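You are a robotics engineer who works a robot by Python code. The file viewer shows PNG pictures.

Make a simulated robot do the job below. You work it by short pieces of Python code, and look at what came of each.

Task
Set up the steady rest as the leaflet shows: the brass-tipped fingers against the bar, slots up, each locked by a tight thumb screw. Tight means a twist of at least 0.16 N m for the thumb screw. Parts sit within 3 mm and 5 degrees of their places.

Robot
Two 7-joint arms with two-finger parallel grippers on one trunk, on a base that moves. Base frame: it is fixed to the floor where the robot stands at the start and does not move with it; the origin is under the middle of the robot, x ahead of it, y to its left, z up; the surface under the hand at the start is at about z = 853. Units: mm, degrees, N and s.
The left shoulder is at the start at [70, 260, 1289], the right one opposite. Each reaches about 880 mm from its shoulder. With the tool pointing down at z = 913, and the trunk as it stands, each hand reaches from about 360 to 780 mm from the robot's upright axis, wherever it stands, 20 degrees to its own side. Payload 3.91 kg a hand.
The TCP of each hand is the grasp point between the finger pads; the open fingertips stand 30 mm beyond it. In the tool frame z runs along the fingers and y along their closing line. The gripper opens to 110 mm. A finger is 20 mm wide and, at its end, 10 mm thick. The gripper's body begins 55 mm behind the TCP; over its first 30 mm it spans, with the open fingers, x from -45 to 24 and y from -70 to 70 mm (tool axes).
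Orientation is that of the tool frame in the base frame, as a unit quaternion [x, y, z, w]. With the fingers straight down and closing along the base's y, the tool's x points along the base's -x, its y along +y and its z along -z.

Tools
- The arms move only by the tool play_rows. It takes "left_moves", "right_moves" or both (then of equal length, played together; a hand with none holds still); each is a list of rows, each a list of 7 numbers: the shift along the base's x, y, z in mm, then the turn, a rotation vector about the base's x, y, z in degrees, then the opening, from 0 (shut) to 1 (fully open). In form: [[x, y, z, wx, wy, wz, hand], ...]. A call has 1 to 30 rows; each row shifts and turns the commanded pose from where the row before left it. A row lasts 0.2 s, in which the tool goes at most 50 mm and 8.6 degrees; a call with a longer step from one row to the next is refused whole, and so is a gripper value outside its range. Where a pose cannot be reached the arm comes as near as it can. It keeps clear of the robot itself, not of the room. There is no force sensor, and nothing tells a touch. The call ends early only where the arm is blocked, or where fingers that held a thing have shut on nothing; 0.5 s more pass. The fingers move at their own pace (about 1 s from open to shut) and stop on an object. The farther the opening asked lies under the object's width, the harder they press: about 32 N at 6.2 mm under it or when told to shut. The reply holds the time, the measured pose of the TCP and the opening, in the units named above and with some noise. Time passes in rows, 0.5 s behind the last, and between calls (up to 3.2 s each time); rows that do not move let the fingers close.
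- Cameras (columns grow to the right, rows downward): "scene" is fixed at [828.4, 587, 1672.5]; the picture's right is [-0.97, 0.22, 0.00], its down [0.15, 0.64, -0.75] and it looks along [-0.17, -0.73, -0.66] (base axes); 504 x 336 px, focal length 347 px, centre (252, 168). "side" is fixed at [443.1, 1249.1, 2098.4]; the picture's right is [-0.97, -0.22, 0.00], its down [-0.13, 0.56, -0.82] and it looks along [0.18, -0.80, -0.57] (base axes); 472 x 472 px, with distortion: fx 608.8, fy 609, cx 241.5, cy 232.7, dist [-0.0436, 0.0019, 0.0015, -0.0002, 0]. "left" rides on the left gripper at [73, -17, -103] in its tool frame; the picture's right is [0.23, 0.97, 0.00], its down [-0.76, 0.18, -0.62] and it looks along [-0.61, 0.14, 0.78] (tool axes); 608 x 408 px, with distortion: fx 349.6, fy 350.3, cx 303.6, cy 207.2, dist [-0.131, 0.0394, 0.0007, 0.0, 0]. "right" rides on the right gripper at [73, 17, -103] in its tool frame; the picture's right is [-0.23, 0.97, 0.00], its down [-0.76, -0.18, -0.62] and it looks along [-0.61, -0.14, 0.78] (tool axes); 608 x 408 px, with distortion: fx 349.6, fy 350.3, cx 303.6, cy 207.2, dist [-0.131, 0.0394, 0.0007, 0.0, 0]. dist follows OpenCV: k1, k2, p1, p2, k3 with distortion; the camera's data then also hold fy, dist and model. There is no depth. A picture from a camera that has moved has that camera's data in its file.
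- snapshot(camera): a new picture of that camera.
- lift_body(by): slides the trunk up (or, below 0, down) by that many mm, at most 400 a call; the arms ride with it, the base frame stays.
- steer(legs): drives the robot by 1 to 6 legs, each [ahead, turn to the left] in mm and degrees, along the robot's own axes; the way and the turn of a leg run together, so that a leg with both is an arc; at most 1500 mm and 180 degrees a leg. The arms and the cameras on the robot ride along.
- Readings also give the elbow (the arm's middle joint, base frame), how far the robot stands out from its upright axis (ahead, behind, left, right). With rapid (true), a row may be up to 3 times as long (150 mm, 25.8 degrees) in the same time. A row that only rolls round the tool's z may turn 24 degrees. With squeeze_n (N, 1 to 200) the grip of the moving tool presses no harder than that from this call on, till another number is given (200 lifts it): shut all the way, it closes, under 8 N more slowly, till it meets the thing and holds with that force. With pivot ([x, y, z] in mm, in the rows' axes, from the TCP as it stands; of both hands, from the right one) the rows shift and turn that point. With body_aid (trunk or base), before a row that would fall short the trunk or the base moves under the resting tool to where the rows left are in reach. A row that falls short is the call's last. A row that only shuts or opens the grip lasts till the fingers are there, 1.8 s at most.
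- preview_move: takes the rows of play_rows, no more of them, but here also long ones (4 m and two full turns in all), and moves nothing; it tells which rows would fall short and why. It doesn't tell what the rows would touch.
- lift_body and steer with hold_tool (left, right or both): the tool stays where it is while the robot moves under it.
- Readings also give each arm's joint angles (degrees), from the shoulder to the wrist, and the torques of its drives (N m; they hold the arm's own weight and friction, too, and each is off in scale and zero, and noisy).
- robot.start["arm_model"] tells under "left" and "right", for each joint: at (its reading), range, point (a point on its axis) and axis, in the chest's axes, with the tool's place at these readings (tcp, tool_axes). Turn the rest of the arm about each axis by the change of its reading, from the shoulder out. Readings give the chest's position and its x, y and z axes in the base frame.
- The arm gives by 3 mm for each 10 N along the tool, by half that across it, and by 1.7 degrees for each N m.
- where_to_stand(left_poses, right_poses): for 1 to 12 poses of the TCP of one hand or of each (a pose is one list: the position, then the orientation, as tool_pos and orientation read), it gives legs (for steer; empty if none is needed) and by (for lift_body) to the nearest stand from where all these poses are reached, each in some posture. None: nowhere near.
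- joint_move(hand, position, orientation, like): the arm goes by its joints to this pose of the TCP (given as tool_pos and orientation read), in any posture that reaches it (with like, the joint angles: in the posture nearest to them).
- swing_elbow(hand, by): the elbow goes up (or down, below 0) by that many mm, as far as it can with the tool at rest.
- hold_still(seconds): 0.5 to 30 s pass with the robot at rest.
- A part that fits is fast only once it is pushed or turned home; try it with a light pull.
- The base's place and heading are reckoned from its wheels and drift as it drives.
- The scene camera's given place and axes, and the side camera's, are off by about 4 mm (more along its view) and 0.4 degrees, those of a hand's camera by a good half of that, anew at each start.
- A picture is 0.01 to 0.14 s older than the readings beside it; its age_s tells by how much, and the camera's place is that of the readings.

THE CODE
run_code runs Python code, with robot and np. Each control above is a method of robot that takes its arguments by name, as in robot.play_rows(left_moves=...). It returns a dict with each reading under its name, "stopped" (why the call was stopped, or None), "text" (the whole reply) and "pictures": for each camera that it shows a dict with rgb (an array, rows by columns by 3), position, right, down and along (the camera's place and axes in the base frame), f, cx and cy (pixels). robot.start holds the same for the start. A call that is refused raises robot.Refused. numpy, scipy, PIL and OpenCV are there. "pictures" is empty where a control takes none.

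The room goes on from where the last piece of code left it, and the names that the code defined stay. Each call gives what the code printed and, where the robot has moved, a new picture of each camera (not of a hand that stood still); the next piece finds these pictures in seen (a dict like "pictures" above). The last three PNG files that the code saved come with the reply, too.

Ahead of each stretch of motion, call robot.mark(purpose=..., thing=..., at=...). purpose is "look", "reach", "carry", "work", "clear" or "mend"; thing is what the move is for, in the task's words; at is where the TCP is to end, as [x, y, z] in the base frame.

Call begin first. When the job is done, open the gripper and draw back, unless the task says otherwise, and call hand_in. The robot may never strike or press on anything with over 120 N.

Request:
begin()

```text
The code runs in /workdir/runs/start0.
clock: 0.0
left_tool_pos: [316.0, -12.9, 1183.6]
left_orientation: [0.001, 1.0, 0.0, 0.001]
left_opening: 109.9
left_joint angles: [125.8, -1.8, -90.9, 123.8, -66.6, 27.9, -138.8]
left_joint torques: [18.26, 3.35, 7.19, -3.69, -0.03, 0.01, -0.03]
left_elbow: [376.8, 215.3, 1509.5]
right_tool_pos: [358.4, -468.4, 1230.1]
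right_orientation: [0.0, 1.0, 0.0, 0.0]
right_opening: 109.8
right_joint angles: [-6.5, 128.1, 15.8, 123.0, -72.5, 34.9, 136.2]
right_joint torques: [9.98, 14.87, 3.44, -4.4, 0.1, -0.2, -0.06]
right_elbow: [127.9, -551.5, 1525.5]
trunk travel left (down, up): [-799.0, 141.0]
robot x, y, heading: [-0.7, 1.8, -0.2]
stands out: [460.0, 284.0, 323.0, 637.0]
chest position: [-0.1, -0.5, 1287.9]
chest axes: [[1.0, 0.0, -0.0001], [0.0, 1.0, 0.0002], [0.0001, -0.0002, 1.0]]
at 0 s; pictures: scene, right, left, side
```

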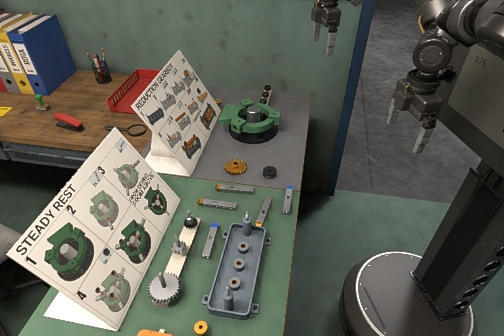

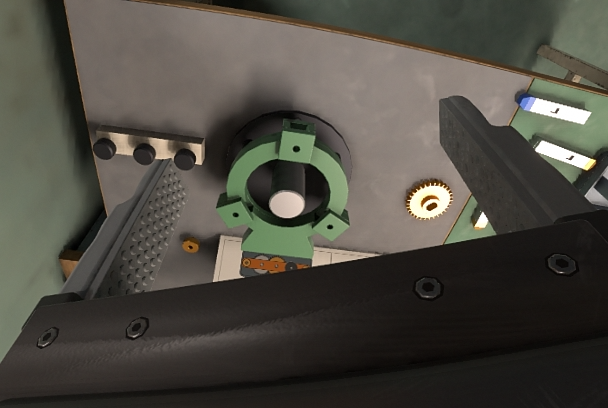

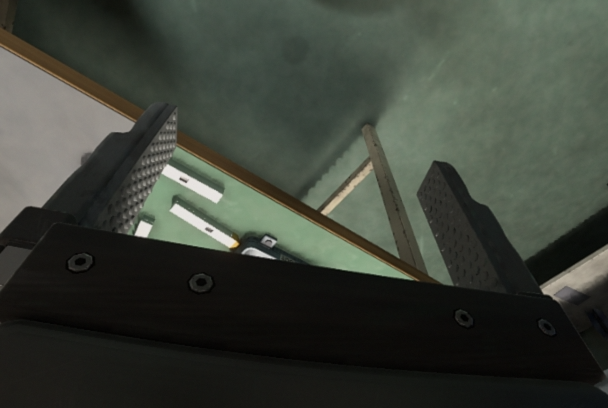

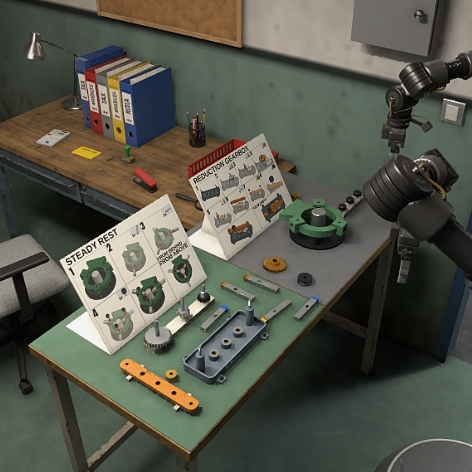

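```python
from PIL import Image
import cv2
print(robot.start.keys())
P=robot.start['pictures']
for k,v in P.items():
    print(k,{a:b for a,b in v.items() if a!='rgb'})
def crop(p,box,s,name):
    im=Image.fromarray(np.asarray(p['rgb']).astype(np.uint8)).crop(box)
    im=im.resize((int(im.width*s),int(im.height*s)),Image.BICUBIC); im.save(name)
crop(P['scene'],(0,115,200,336),5,'a.png')
crop(P['scene'],(170,70,320,270),5,'b.png')
crop(P['side'],(50,185,220,360),6,'c.png')
print(robot.start['arm_model'])
```

```text
dict_keys(['stopped', 'text', 'clock', 'left_tool_pos', 'left_orientation', 'left_opening', 'left_joint angles', 'left_joint torques', 'left_elbow', 'right_tool_pos', 'right_orientation', 'right_opening', 'right_joint angles', 'right_joint torques', 'right_elbow', 'trunk travel left (down, up)', 'robot x, y, heading', 'stands out', 'chest position', 'chest axes', 'pictures', 'arm_model'])
scene {'position': array([ 828.4,  587. , 1672.5]), 'right': array([-0.9749,  0.2229,  0.    ]), 'down': array([ 0.1466,  0.6415, -0.753 ]), 'along': array([-0.1678, -0.7341, -0.658 ]), 'f': 347.3, 'cx': 252.0, 'cy': 168.0, 'age_s': 0.1}
right {'position': array([ 287.5, -451.7, 1333. ]), 'right': array([0.2271, 0.9739, 0.002 ]), 'down': array([ 0.7617, -0.1788,  0.6227]), 'along': array([ 0.6068, -0.1399, -0.7824]), 'f': 349.6, 'cx': 303.6, 'cy': 207.2, 'fy': 350.3, 'dist': array([-0.131 ,  0.0394,  0.0007,  0.    ,  0.    ]), 'model': 'radial', 'age_s': 0.081}
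left {'position': array([ 244. ,  -30.9, 1286.4]), 'right': array([-0.2279,  0.9737,  0.    ]), 'down': array([0.7606, 0.178 , 0.6244]), 'along': array([ 0.6079,  0.1424, -0.7812]), 'f': 349.6, 'cx': 303.6, 'cy': 207.2, 'fy': 350.3, 'dist': array([-0.131 ,  0.0394,  0.0007,  0.    ,  0.    ]), 'model': 'radial', 'age_s': 0.074}
side {'position': array([ 443.1, 1249.1, 2098.4]), 'right': array([-0.9747, -0.2235,  0.    ]), 'down': array([-0.1277,  0.5571, -0.8205]), 'along': array([ 0.1834, -0.7998, -0.5716]), 'f': 608.8, 'cx': 241.5, 'cy': 232.7, 'fy': 609.0, 'dist': array([-0.0436,  0.0019,  0.0015, -0.0002,  0.    ]), 'model': 'radial', 'age_s': 0.072}
{'left': {'at': [125.77, -1.78, -90.89, 123.82, -66.62, 27.92, -138.75], 'range': [[-66.0, 170.0], [-23.0, 147.0], [-147.0, 147.0], [2.0, 144.0], [-84.0, 84.0], [-115.0, 115.0], [-172.0, 172.0]], 'point': [[69.8, 188.1, 0.0], [69.8, 260.4, 0.0], [161.9, 256.9, 66.4], [376.2, 217.7, 220.2], [288.9, 11.0, 153.4], [316.3, -12.9, 84.9], [316.3, -12.9, 29.9]], 'axis': [[0.0, -1.0, 0.0002], [-0.5847, 0.0002, 0.8113], [-0.8109, 0.031, -0.5844], [0.585, 0.0153, -0.8109], [-0.6647, 0.582, -0.4685], [0.6587, 0.7524, 0.0001], [-0.0003, 0.0001, 1.0]], 'slides': [False, False, False, False, False, False, False], 'tcp': [316.3, -13.0, -105.1], 'tool_axes': [[-1.0, -0.0008, -0.0003], [-0.0008, 1.0, -0.0001], [0.0003, -0.0001, -1.0]]}, 'right': {'at': [-6.46, 128.12, 15.82, 123.02, -72.49, 34.85, 136.24], 'range': [[-66.0, 170.0], [-23.0, 147.0], [-147.0, 147.0], [2.0, 144.0], [-84.0, 84.0], [-115.0, 115.0], [-172.0, 172.0]], 'point': [[69.8, -187.5, 0.1], [69.8, -259.9, 0.1], [77.7, -349.1, 69.8], [126.5, -552.3, 235.6], [326.8, -437.6, 196.1], [358.8, -468.3, 132.5], [358.9, -468.3, 77.5]], 'axis': [[0.0, -1.0, 0.0002], [-0.9937, 0.0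, 0.1124], [0.0694, -0.7866, 0.6136], [-0.1858, 0.5941, 0.7826], [0.5923, -0.5678, 0.5717], [0.6917, 0.7222, 0.0005], [0.0005, 0.0002, -1.0]], 'slides': [False, False, False, False, False, False, False], 'tcp': [358.9, -468.2, -57.5], 'tool_axes': [[-1.0, 0.0001, -0.0005], [0.0001, 1.0, 0.0002], [0.0005, 0.0002, -1.0]]}}
at 0 s; pictures: a.png, b.png, c.png
```

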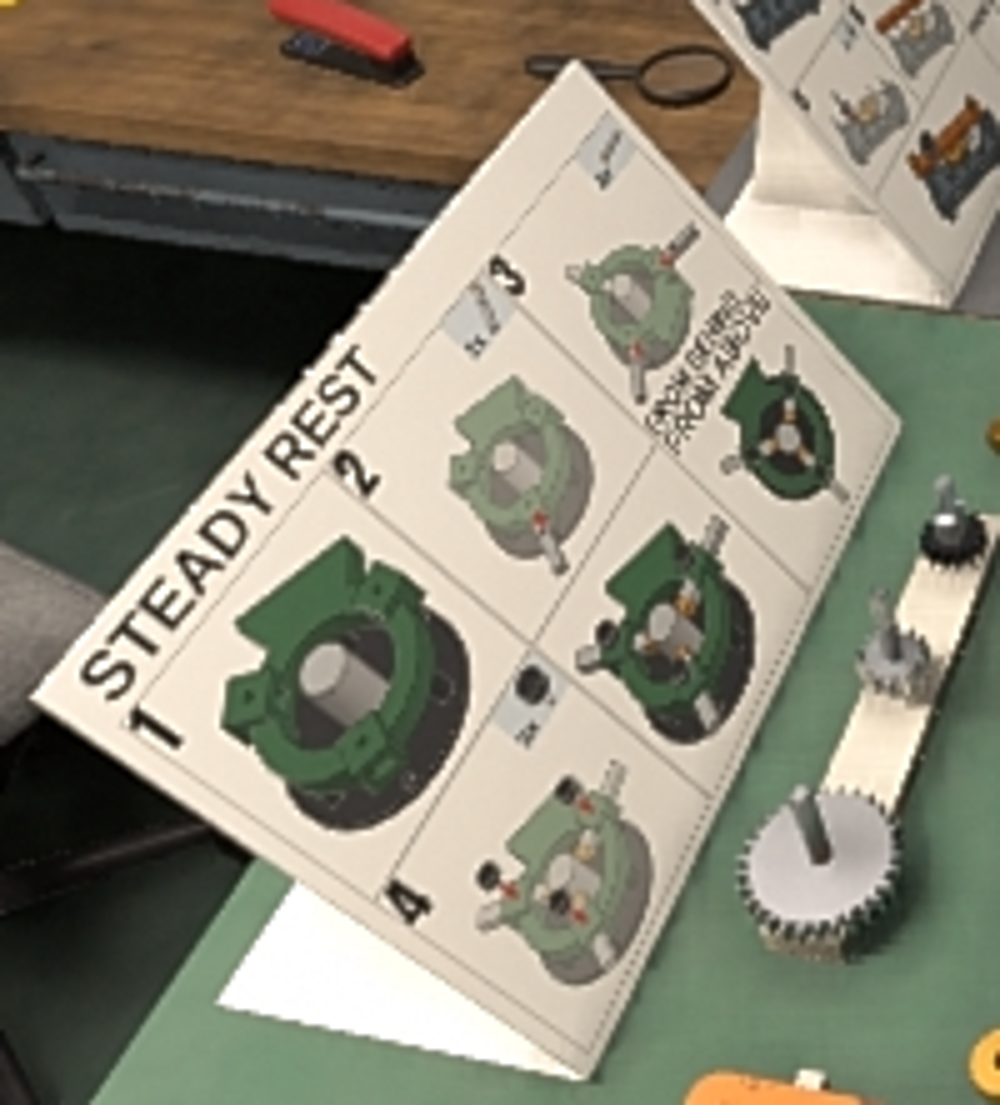

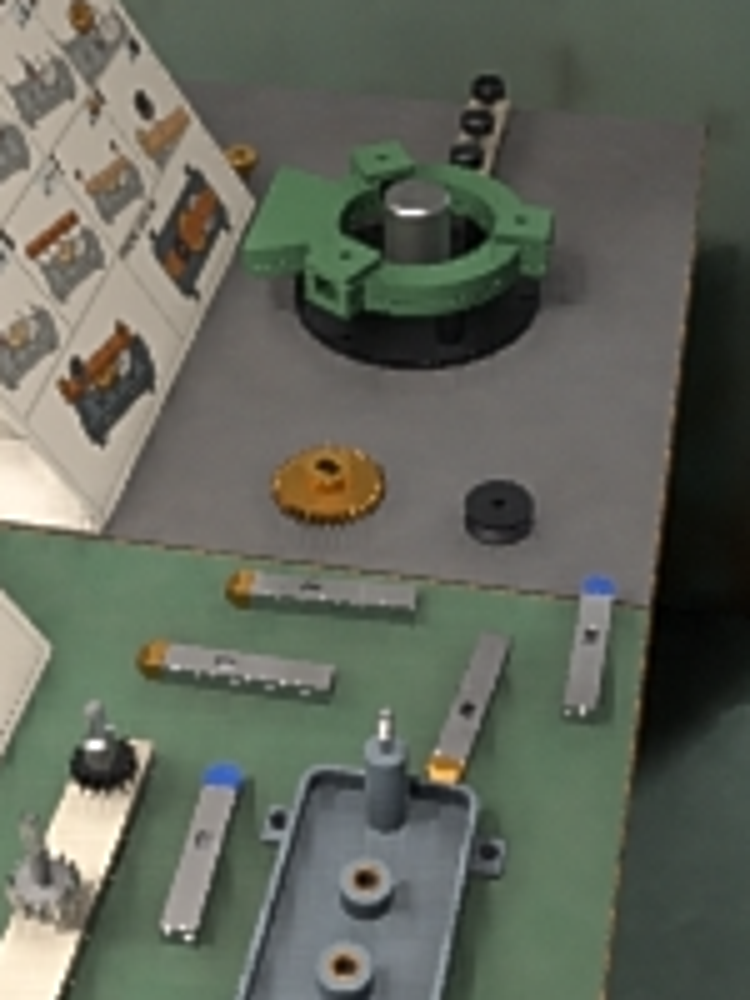

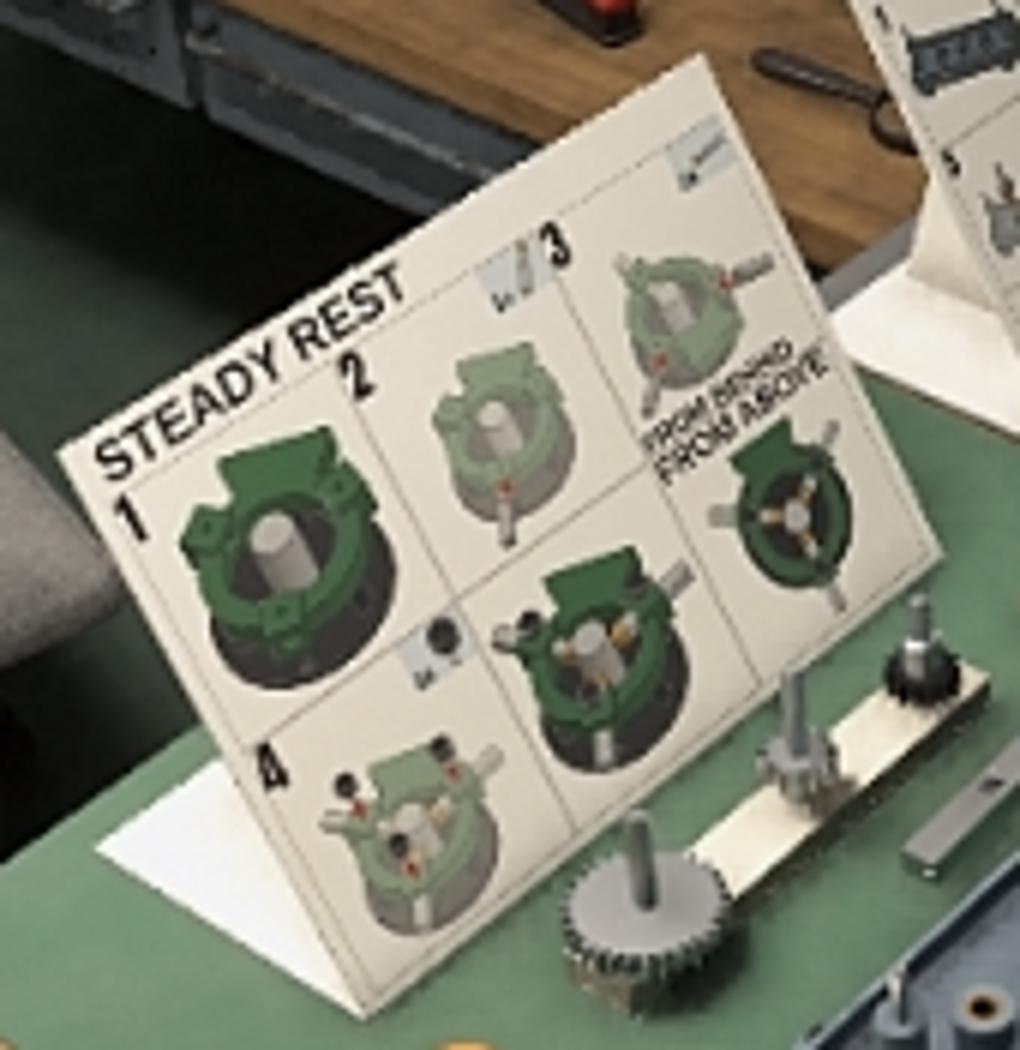

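```python
def ray(p,u,v):
    f=p['f']; fy=p.get('fy',f)
    if 'dist' in p and p['dist'] is not None:
        K=np.array([[f,0,p['cx']],[0,fy,p['cy']],[0,0,1.]])
        x,y=cv2.undistortPointsIter(np.array([[[u,v]]],float),K,np.array(p['dist'],float),None,None,(3,100,1e-9))[0,0]
    else:
        x,y=(u-p['cx'])/f,(v-p['cy'])/fy
    d=np.array(p['along'])+x*np.array(p['right'])+y*np.array(p['down'])
    return np.array(p['position'],float),d/np.linalg.norm(d)
def onz(p,u,v,z):
    o,d=ray(p,u,v); return o+d*(z-o[2])/d[2]
def proj(p,X):
    X=np.atleast_2d(np.array(X,float))-p['position']
    z=X@p['along']; x=X@p['right']/z; y=X@p['down']/z
    if 'dist' in p and p['dist'] is not None:
        k1,k2,p1,p2,k3=p['dist']; r2=x*x+y*y; s=1+k1*r2+k2*r2**2+k3*r2**3
        x,y=x*s+2*p1*x*y+p2*(r2+2*x*x), y*s+p1*(r2+2*y*y)+2*p2*x*y
    return np.stack([p['cx']+p['f']*x,p['cy']+p.get('fy',p['f'])*y],1)
def tri(obs):
    A=np.zeros((3,3));b=np.zeros(3)
    for p,u,v in obs:
        o,d=ray(p,u,v); M=np.eye(3)-np.outer(d,d); A+=M;b+=M@o
    X=np.linalg.solve(A,b)
    return X,[np.round(proj(p,X)[0]-[u,v],1) for p,u,v in obs]
def avg(cam,n=6):
    ps=[robot.snapshot(camera=cam)['pictures'][cam] for i in range(n)]
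    p=dict(ps[-1]); p['rgb']=np.mean([np.asarray(q['rgb'],float) for q in ps],0)
    for k in ['position','right','down','along']:
        p[k]=np.mean([q[k] for q in ps],0)
    return p
from PIL import ImageDraw
def cropg(p,box,s,name,step=10,gain=1.0,gamma=1.0,pts=None):
    a=np.clip(np.asarray(p['rgb'],float)*gain,0,255); a=255*(a/255)**gamma
    im=Image.fromarray(a.astype(np.uint8)).crop(box)
    im=im.resize((int(im.width*s),int(im.height*s)),Image.BICUBIC)
    d=ImageDraw.Draw(im)
    for u in range(-(-box[0]//step)*step,box[2],step):
        X=(u-box[0]+.5)*s; d.line([X,0,X,7],fill=(255,255,0)); d.text((X+2,7),str(u),fill=(255,255,0))
        for v in range(-(-box[1]//step)*step,box[3],step):
            Y=(v-box[1]+.5)*s; d.point([(X,Y),(X+1,Y),(X,Y+1),(X-1,Y),(X,Y-1)],fill=(255,0,255))
    for v in range(-(-box[1]//step)*step,box[3],step):
        Y=(v-box[1]+.5)*s; d.line([0,Y,7,Y],fill=(255,255,0)); d.text((9,Y-5),str(v),fill=(255,255,0))
    if pts is not None:
        for L in pts:
            q=(proj(p,L)-box[:2]+.5)*s
            if len(q)==1: d.ellipse([q[0,0]-2,q[0,1]-2,q[0,0]+2,q[0,1]+2],outline=(255,0,0))
            else: d.line([tuple(t) for t in q],fill=(255,0,0))
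    im.save(name)
r=robot.snapshot(camera='scene'); print(r['text'])
S0=avg('scene');D0=avg('side');R0=avg('right');L0=avg('left')
print(robot.snapshot(camera='scene').get('clock'))
cropg(R0,(80,90,370,290),4,'a.png',20)
cropg(L0,(120,140,300,270),6,'b.png',20)
cropg(D0,(190,180,380,340),6,'c.png',20)
```

```text
taken
None
at 0 s; pictures: a.png, b.png, c.png
```

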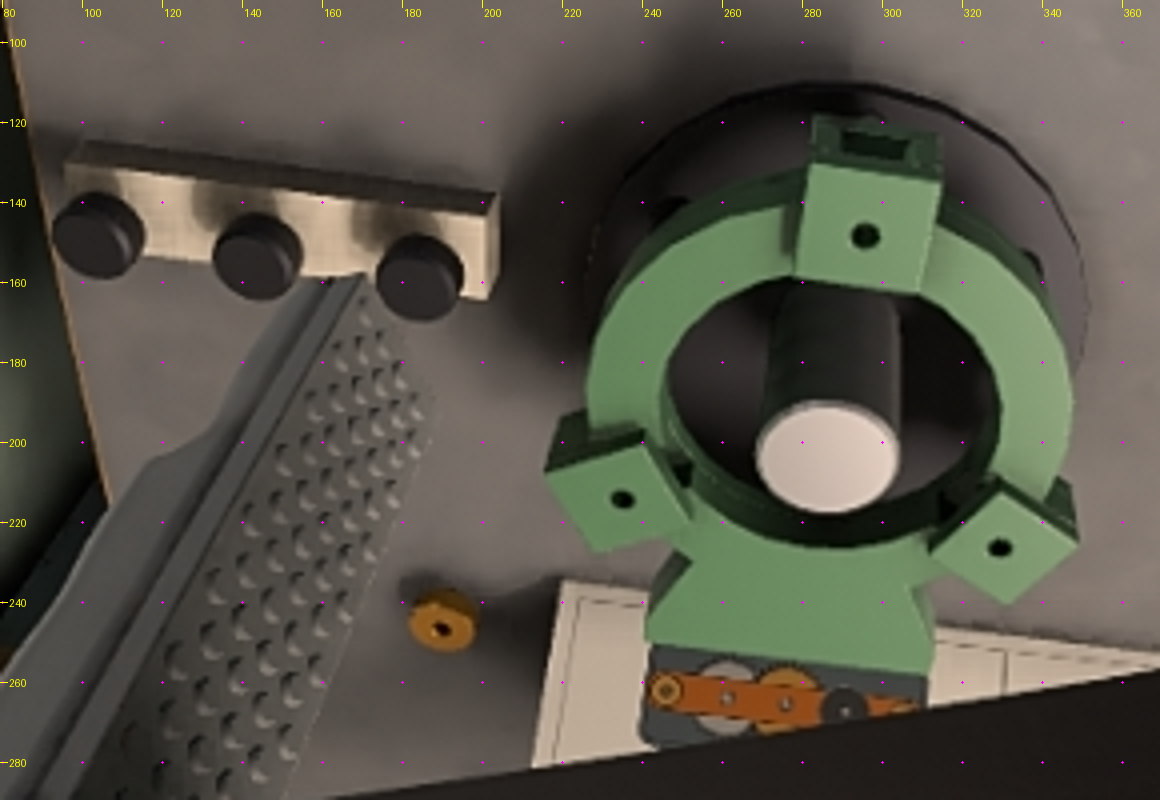

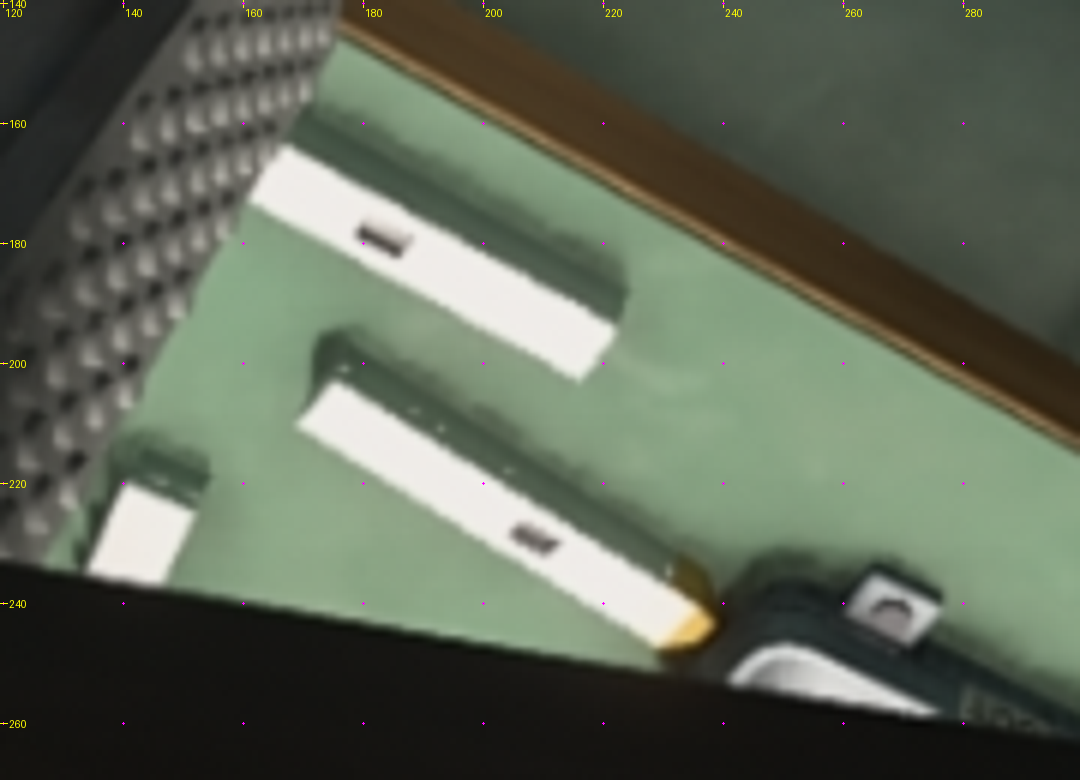

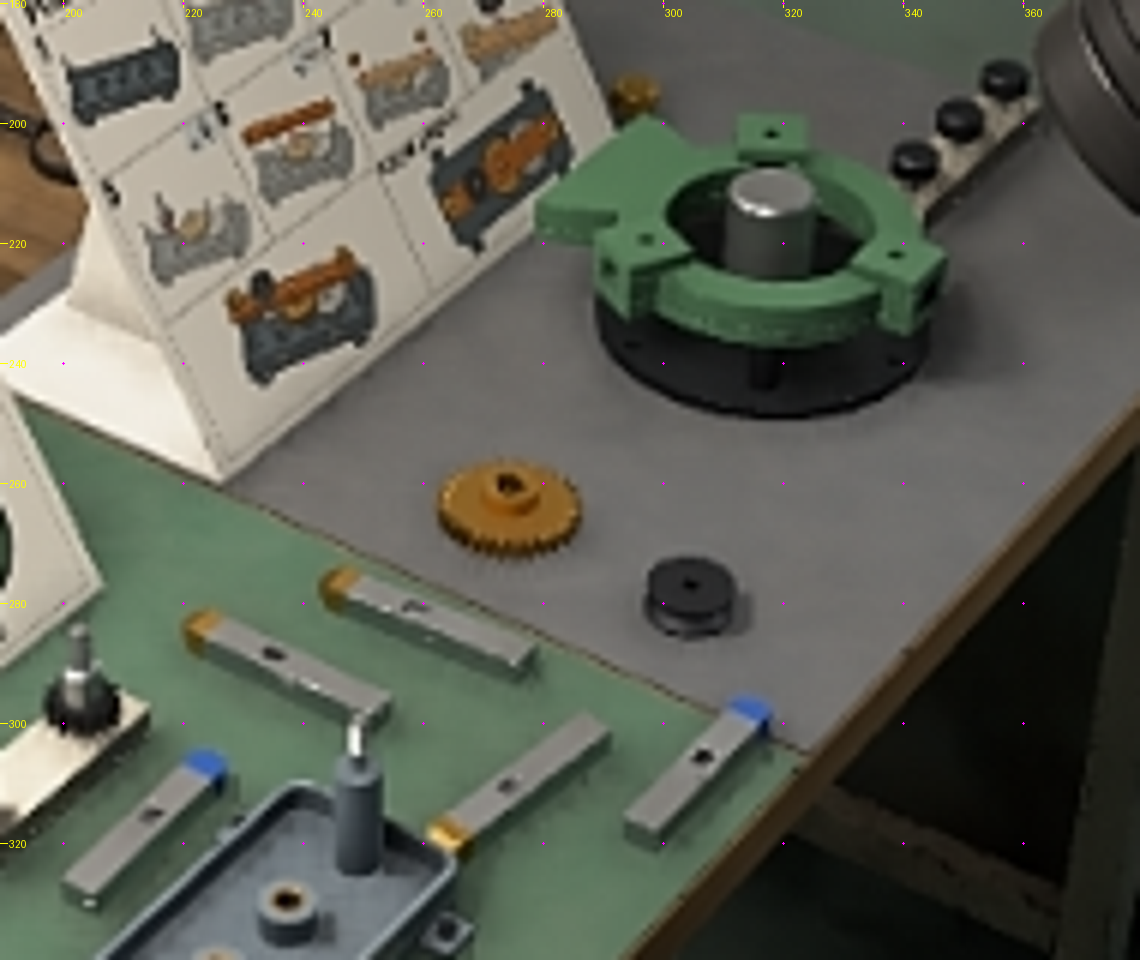

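```python
def rect(p,cs,name,W=1200,H=900):
    M=cv2.getPerspectiveTransform(np.float32(cs),np.float32([[0,0],[W,0],[W,H],[0,H]]))
    im=cv2.warpPerspective(np.asarray(p['rgb'],np.float32),M,(W,H),flags=cv2.INTER_CUBIC)
    Image.fromarray(np.clip(im,0,255).astype(np.uint8)).save(name)
rect(S0,[[32/5-.5,115+695/5-.5],[577/5-.5,115+60/5-.5],[902/5-.5,115+425/5-.5],[592/5-.5,115+1080/5-.5]],'a.png')
rect(D0,[[50+56/6-.5,185+452/6-.5],[50+700/6-.5,185+53/6-.5],[50+943/6-.5,185+557/6-.5],[50+365/6-.5,185+1018/6-.5]],'b.png')
cropg(S0,(185,75,315,265),6,'c.png',10)
def c2(box,s,x,y): return (box[0]+x/s-.5,box[1]+y/s-.5)
bR=(80,90);bD=(190,180);bS=(170,70)
for n,(r_,d_,s_) in dict(h0=((865,236),(896,254),(520,220)),hL=((1000,548),(645,239),(345,256)),hR=((623,499),(771,134),(380,157)),bar=((828,458),(771,191),(417,197)),
   s1=((419,283),(915,157),(467,153)),s2=((256,261),(960,116),(477,120)),s3=((95,241),(1005,76),(488,86))).items():
    print(n,tri([(R0,*c2(bR,4,*r_)),(D0,*c2(bD,6,*d_)),(S0,*c2(bS,5,*s_))]))
```

```text
h0 (array([ 497.34847553, -508.52686136,  946.07570431]), [array([1.1, 2.2]), array([ 2.3, -1. ]), array([-1.1,  1.5])])
hL (array([ 638.37554828, -492.03387656,  944.35590982]), [array([0.6, 2.4]), array([ 2.4, -0.6]), array([-1.2,  1.5])])
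hR (array([ 582.53971113, -620.85283147,  946.52141765]), [array([0.5, 2.8]), array([ 2.2, -1.1]), array([-0.8,  1.8])])
bar (array([ 572.32895583, -540.01217783,  957.47999427]), [array([1. , 2.4]), array([ 2.6, -0.9]), array([-1.3,  1.6])])
s1 (array([ 497.24649562, -671.82495924,  911.52378545]), [array([1.3, 2.3]), array([ 2.4, -1.2]), array([-1. ,  1.5])])
s2 (array([ 474.37132909, -725.45026959,  911.63014513]), [array([1.5, 2.3]), array([ 2.3, -1.1]), array([-0.9,  1.3])])
s3 (array([ 450.66547201, -776.78632428,  914.70111507]), [array([1.8, 2.1]), array([ 2.2, -1.3]), array([-0.8,  1.4])])
at 0 s; pictures: a.png, b.png, c.png
```

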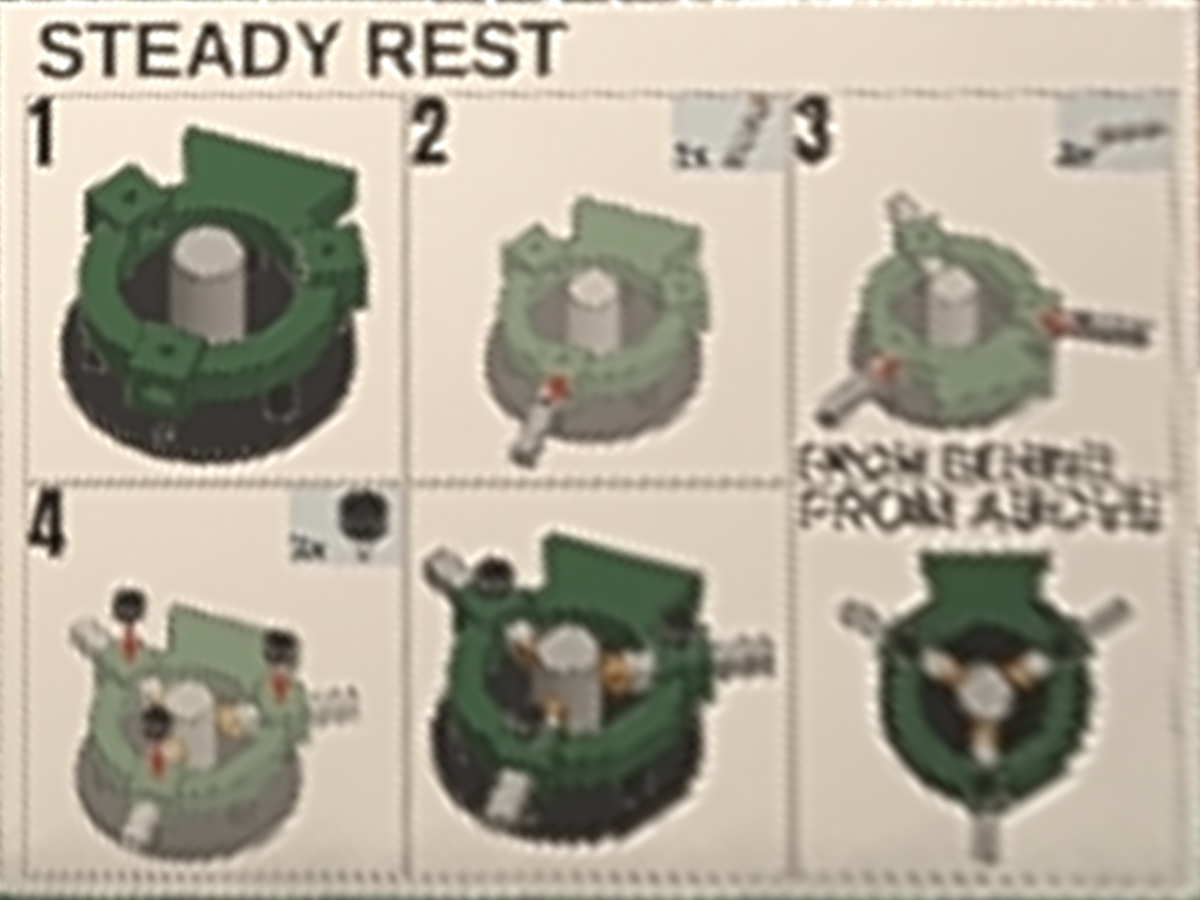

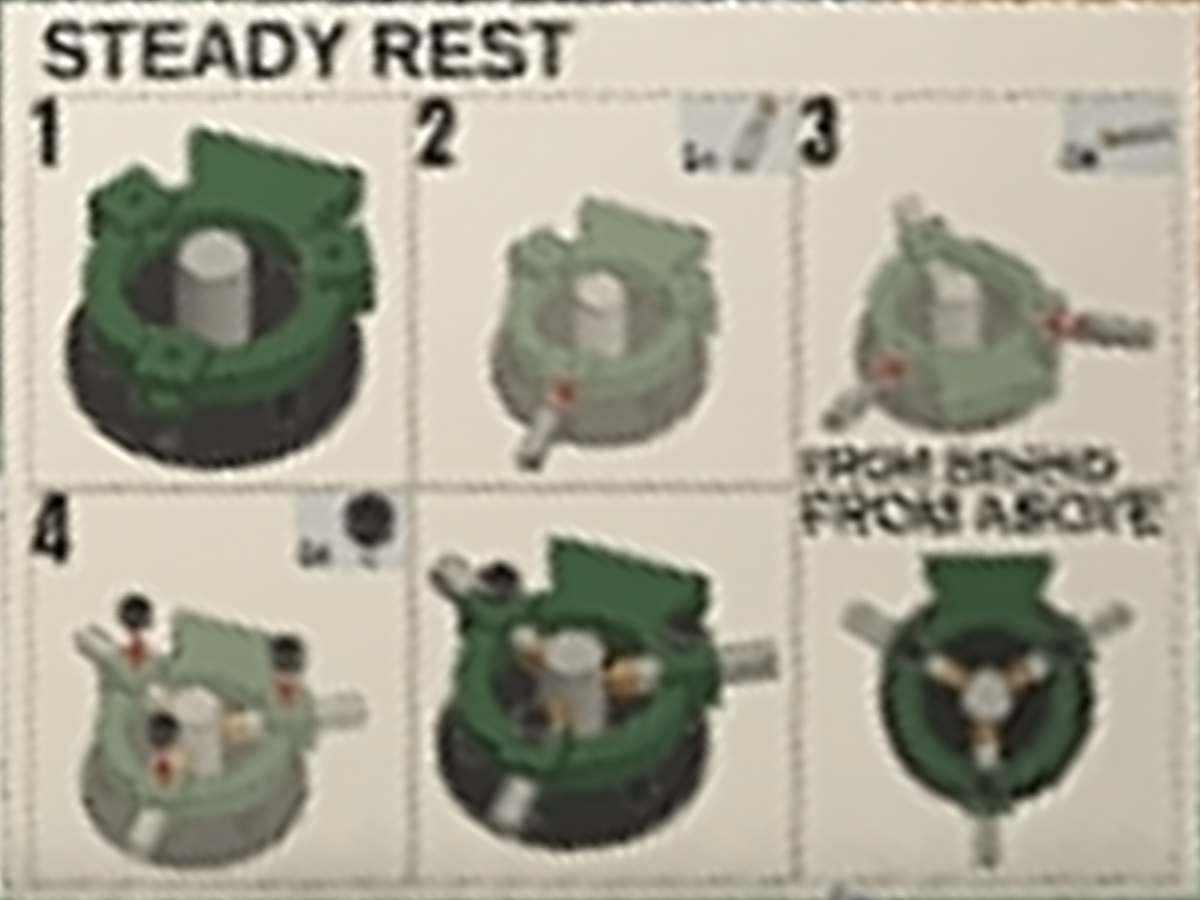

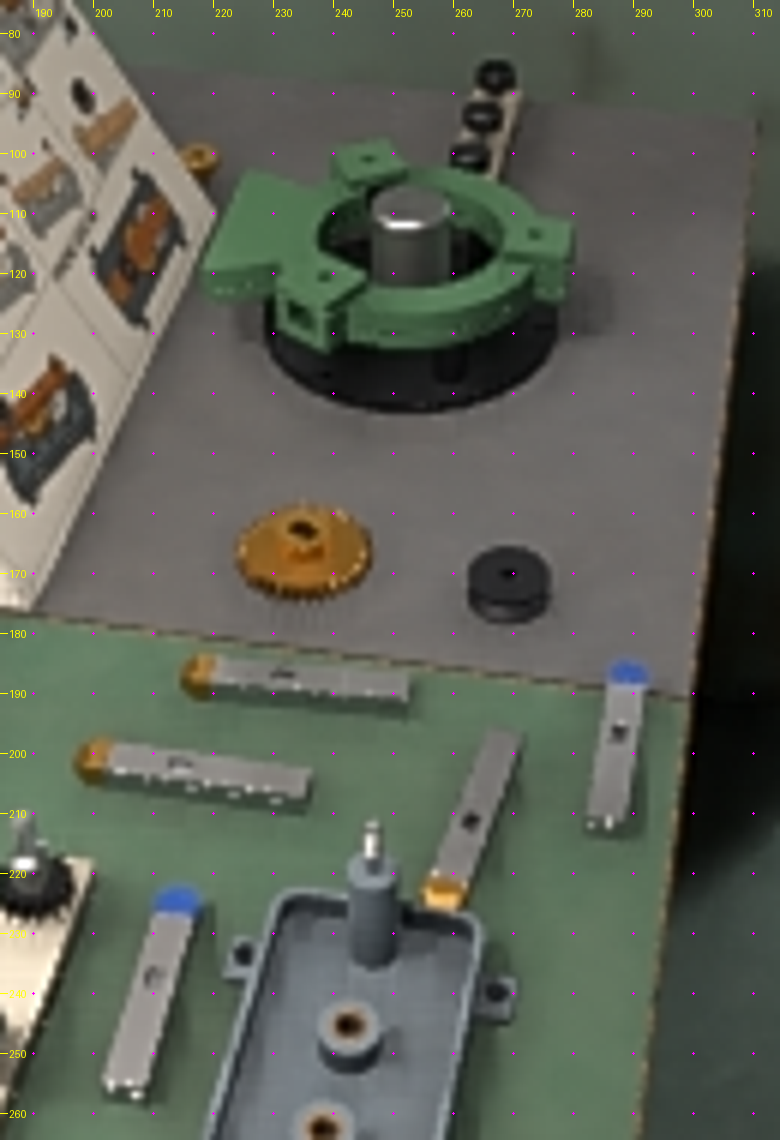

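```python
def ortho(p,x0,x1,y0,y1,z,s,name=None,step=20,gain=1,gamma=1,pts=None):
    # picture: up = +x, left = +y
    H=int((x1-x0)*s);W=int((y1-y0)*s)
    xs=x1-(np.arange(H)+.5)/s; ys=y1-(np.arange(W)+.5)/s
    X,Y=np.meshgrid(xs,ys,indexing='ij')
    uv=proj(p,np.stack([X.ravel(),Y.ravel(),np.full(X.size,z)],1)).astype(np.float32)
    im=cv2.remap(np.asarray(p['rgb'],np.float32),uv[:,0].reshape(H,W),uv[:,1].reshape(H,W),cv2.INTER_CUBIC)
    im=255*(np.clip(im*gain,0,255)/255)**gamma
    if name:
        I=Image.fromarray(im.astype(np.uint8)); d=ImageDraw.Draw(I)
        for x in range(int(np.ceil(x0/step))*step,int(x1)+1,step):
            d.text((2,(x1-x)*s-5),str(x),fill=(255,255,0))
            for y in range(int(np.ceil(y0/step))*step,int(y1)+1,step):
                a,b=(y1-y)*s,(x1-x)*s; d.line([a-2,b,a+2,b],fill=(255,0,255)); d.line([a,b-2,a,b+2],fill=(255,0,255))
        for y in range(int(np.ceil(y0/step))*step,int(y1)+1,step):
            d.text(((y1-y)*s-10,2),str(y),fill=(255,255,0))
        if pts is not None:
            for L in pts:
                L=np.atleast_2d(L); q=[((y1-t[1])*s,(x1-t[0])*s) for t in L]
                if len(q)==1: d.ellipse([q[0][0]-2,q[0][1]-2,q[0][0]+2,q[0][1]+2],outline=(255,0,0))
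                else: d.line(q,fill=(255,0,0))
        I.save(name)
    return im
ortho(S0,500,900,-400,0,865,2.7,'a.png')
ortho(D0,500,900,-400,0,865,2.7,'b.png')
ortho(D0,250,1150,-950,400,853,1,'c.png',50)
```

```text
at 0 s; pictures: a.png, b.png, c.png
```

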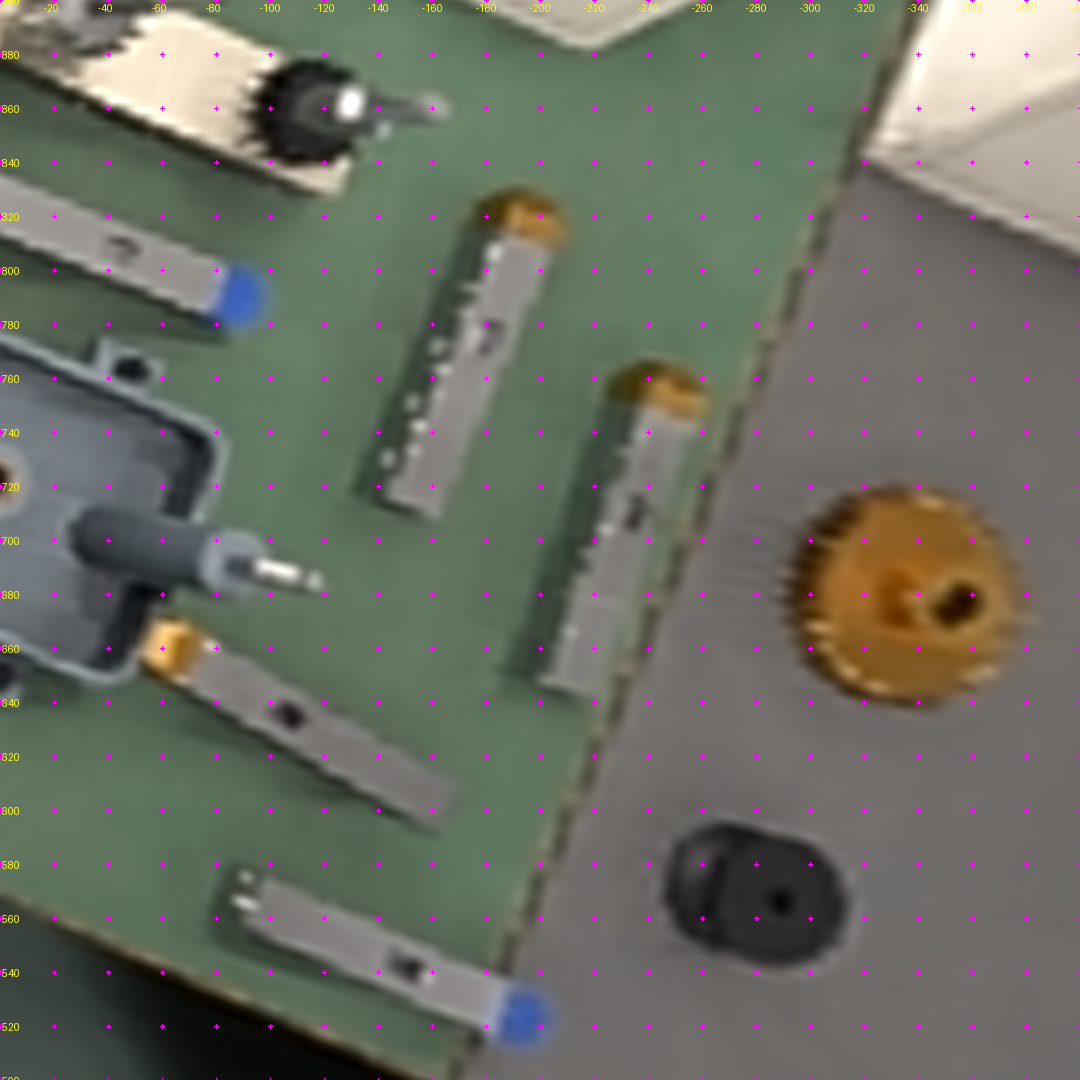

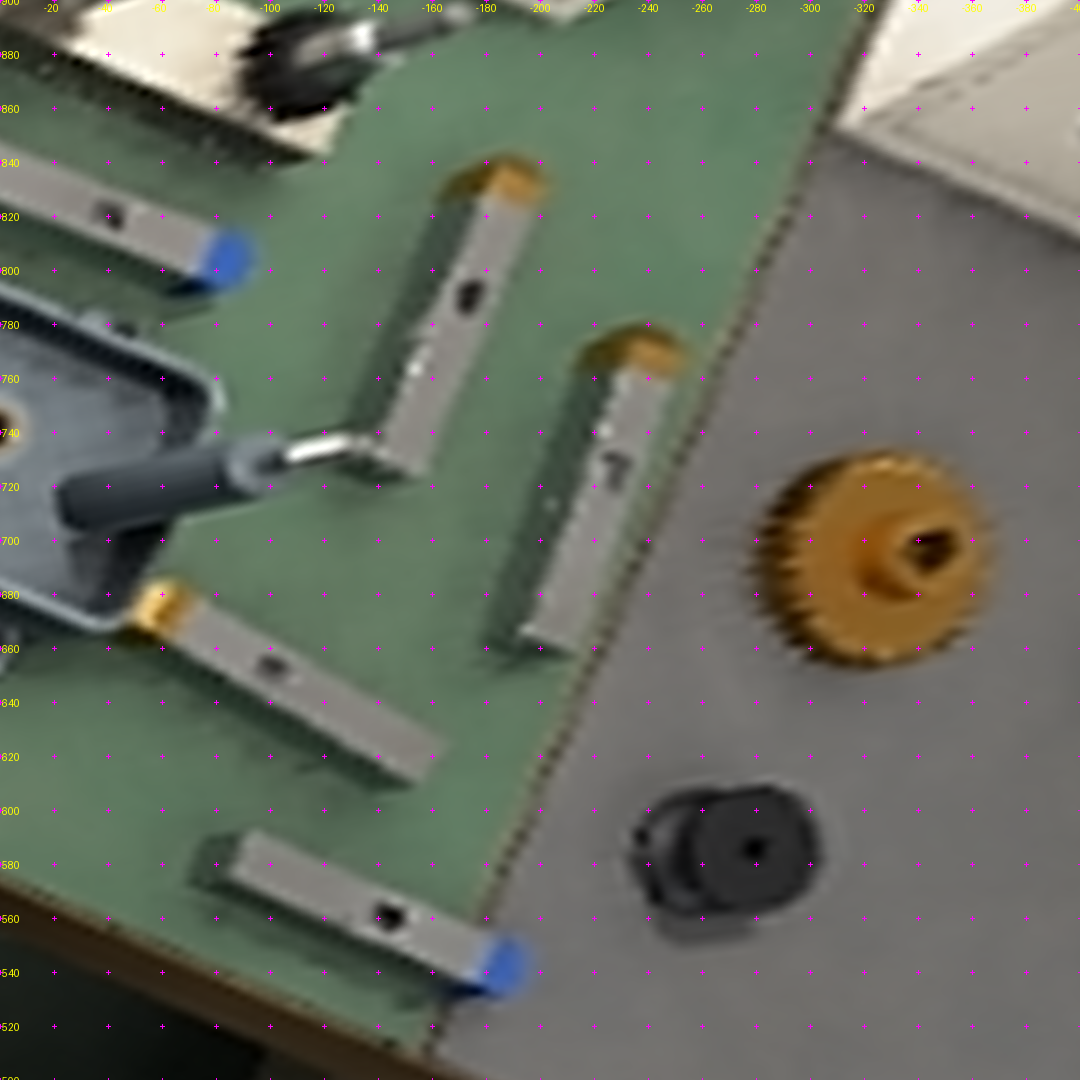

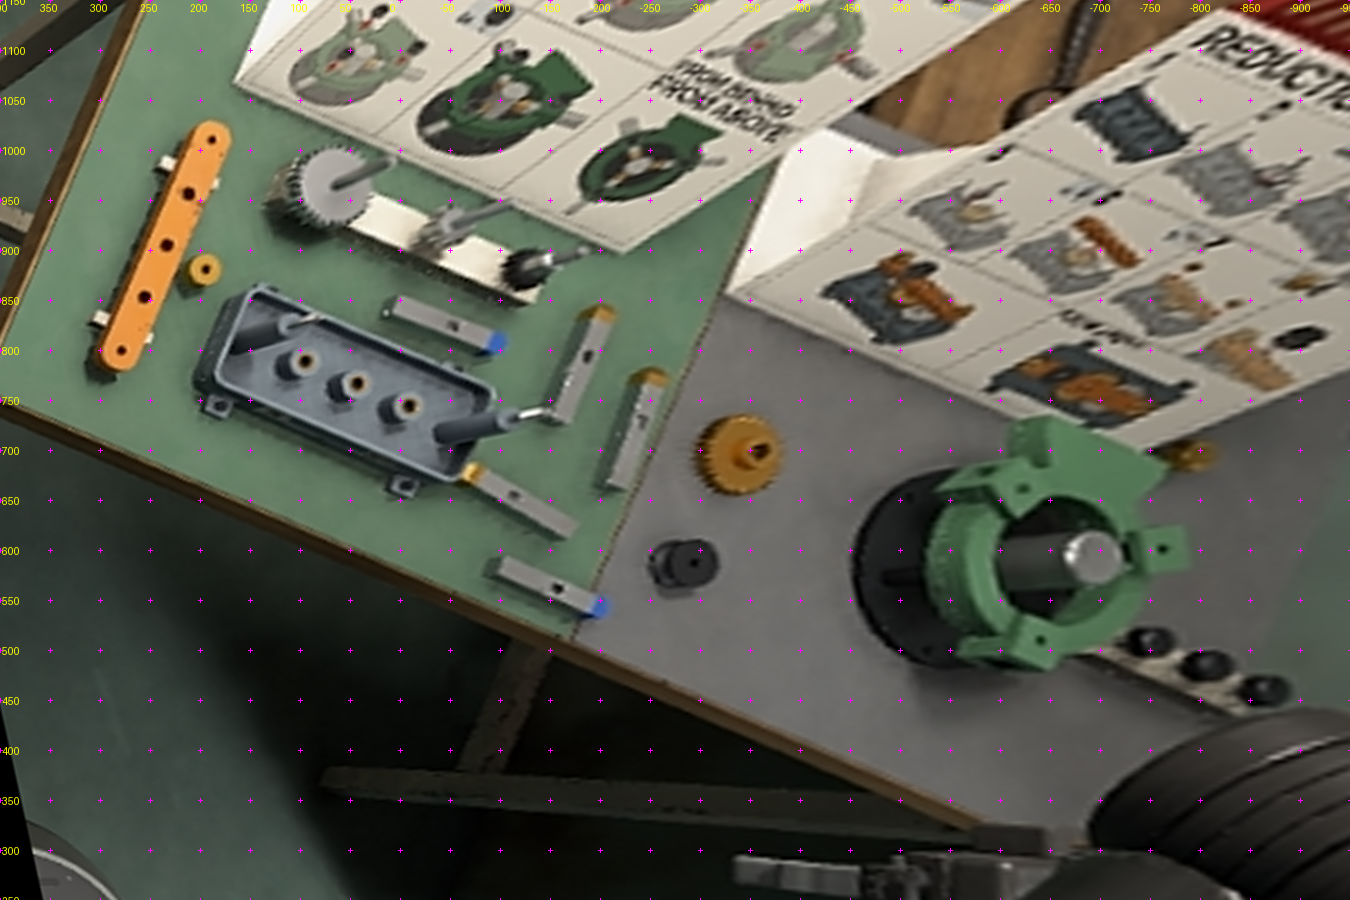

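```python
from scipy.spatial.transform import Rotation as Rot
np.set_printoptions(precision=2,suppress=True,linewidth=160)
def Rpsi(psi): return Rot.from_euler('z',psi,degrees=True)*Rot.from_quat([0,1,0,0])
def pose(p,psi): return list(map(float,p))+list(map(float,Rpsi(psi).as_quat()))
def dirv(a): return np.array([np.cos(np.radians(a)),np.sin(np.radians(a)),0])
print('wall foot',onz(S0,331,195,0),onz(D0,445,361,0),onz(D0,380,335,0),onz(S0,303,192,0))
print('leaflet top',tri([(S0,134,104),(D0,188,179)]),tri([(S0,179,50),(D0,262,133)]))
print('leaflet bottom',tri([(S0,190,176),(D0,226,260)]),onz(R0,220,235,853))
print('table corner',onz(S0,311,95,853),onz(S0,210,86,853))
C=np.array([570,-540,950.])
poses=[pose([728,-155,885],-23),pose([660,-212,885],-19),pose([615,-150,885],62)]
for a in (157.5,37.5,-82.5):
    poses+=[pose(C+215*dirv(a),a+180),pose(C+130*dirv(a),a+180)]
poses+=[pose([450,-777,925],135),pose([597,-748,1020],97)]
print(robot.where_to_stand(right_poses=poses)['text'])
ortho(R0,400,720,-820,-420,946,3,'a.png')
cropg(R0,(390,70,608,240),5,'b.png',20)
```

```text
wall foot [ -54.28 -891.73   -0.  ] [ -39.89 -882.08    0.  ] [ 264.1  -988.99    0.  ] [ 119.79 -960.66    0.  ]
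leaflet top (array([ 951.65, -254.59, 1197.52]), [array([0.5, 1.3]), array([-0.1, -1.2])]) (array([ 811.88, -682.21, 1160.42]), [array([0.1, 0.3]), array([-0.1, -0.3])])
leaflet bottom (array([ 840.79, -270.49,  902.87]), [array([-0.2,  1.6]), array([ 0.7, -1.5])]) [ 688.84 -706.41  853.  ]
table corner [ 231.09 -775.88  853.  ] [ 684.17 -970.25  853.  ]
legs: [[0.0, -18.4], [237.2, 0.0], [0.0, 18.4]]
by: 100.0
at 0 s; pictures: scene, side, a.png, b.png
```

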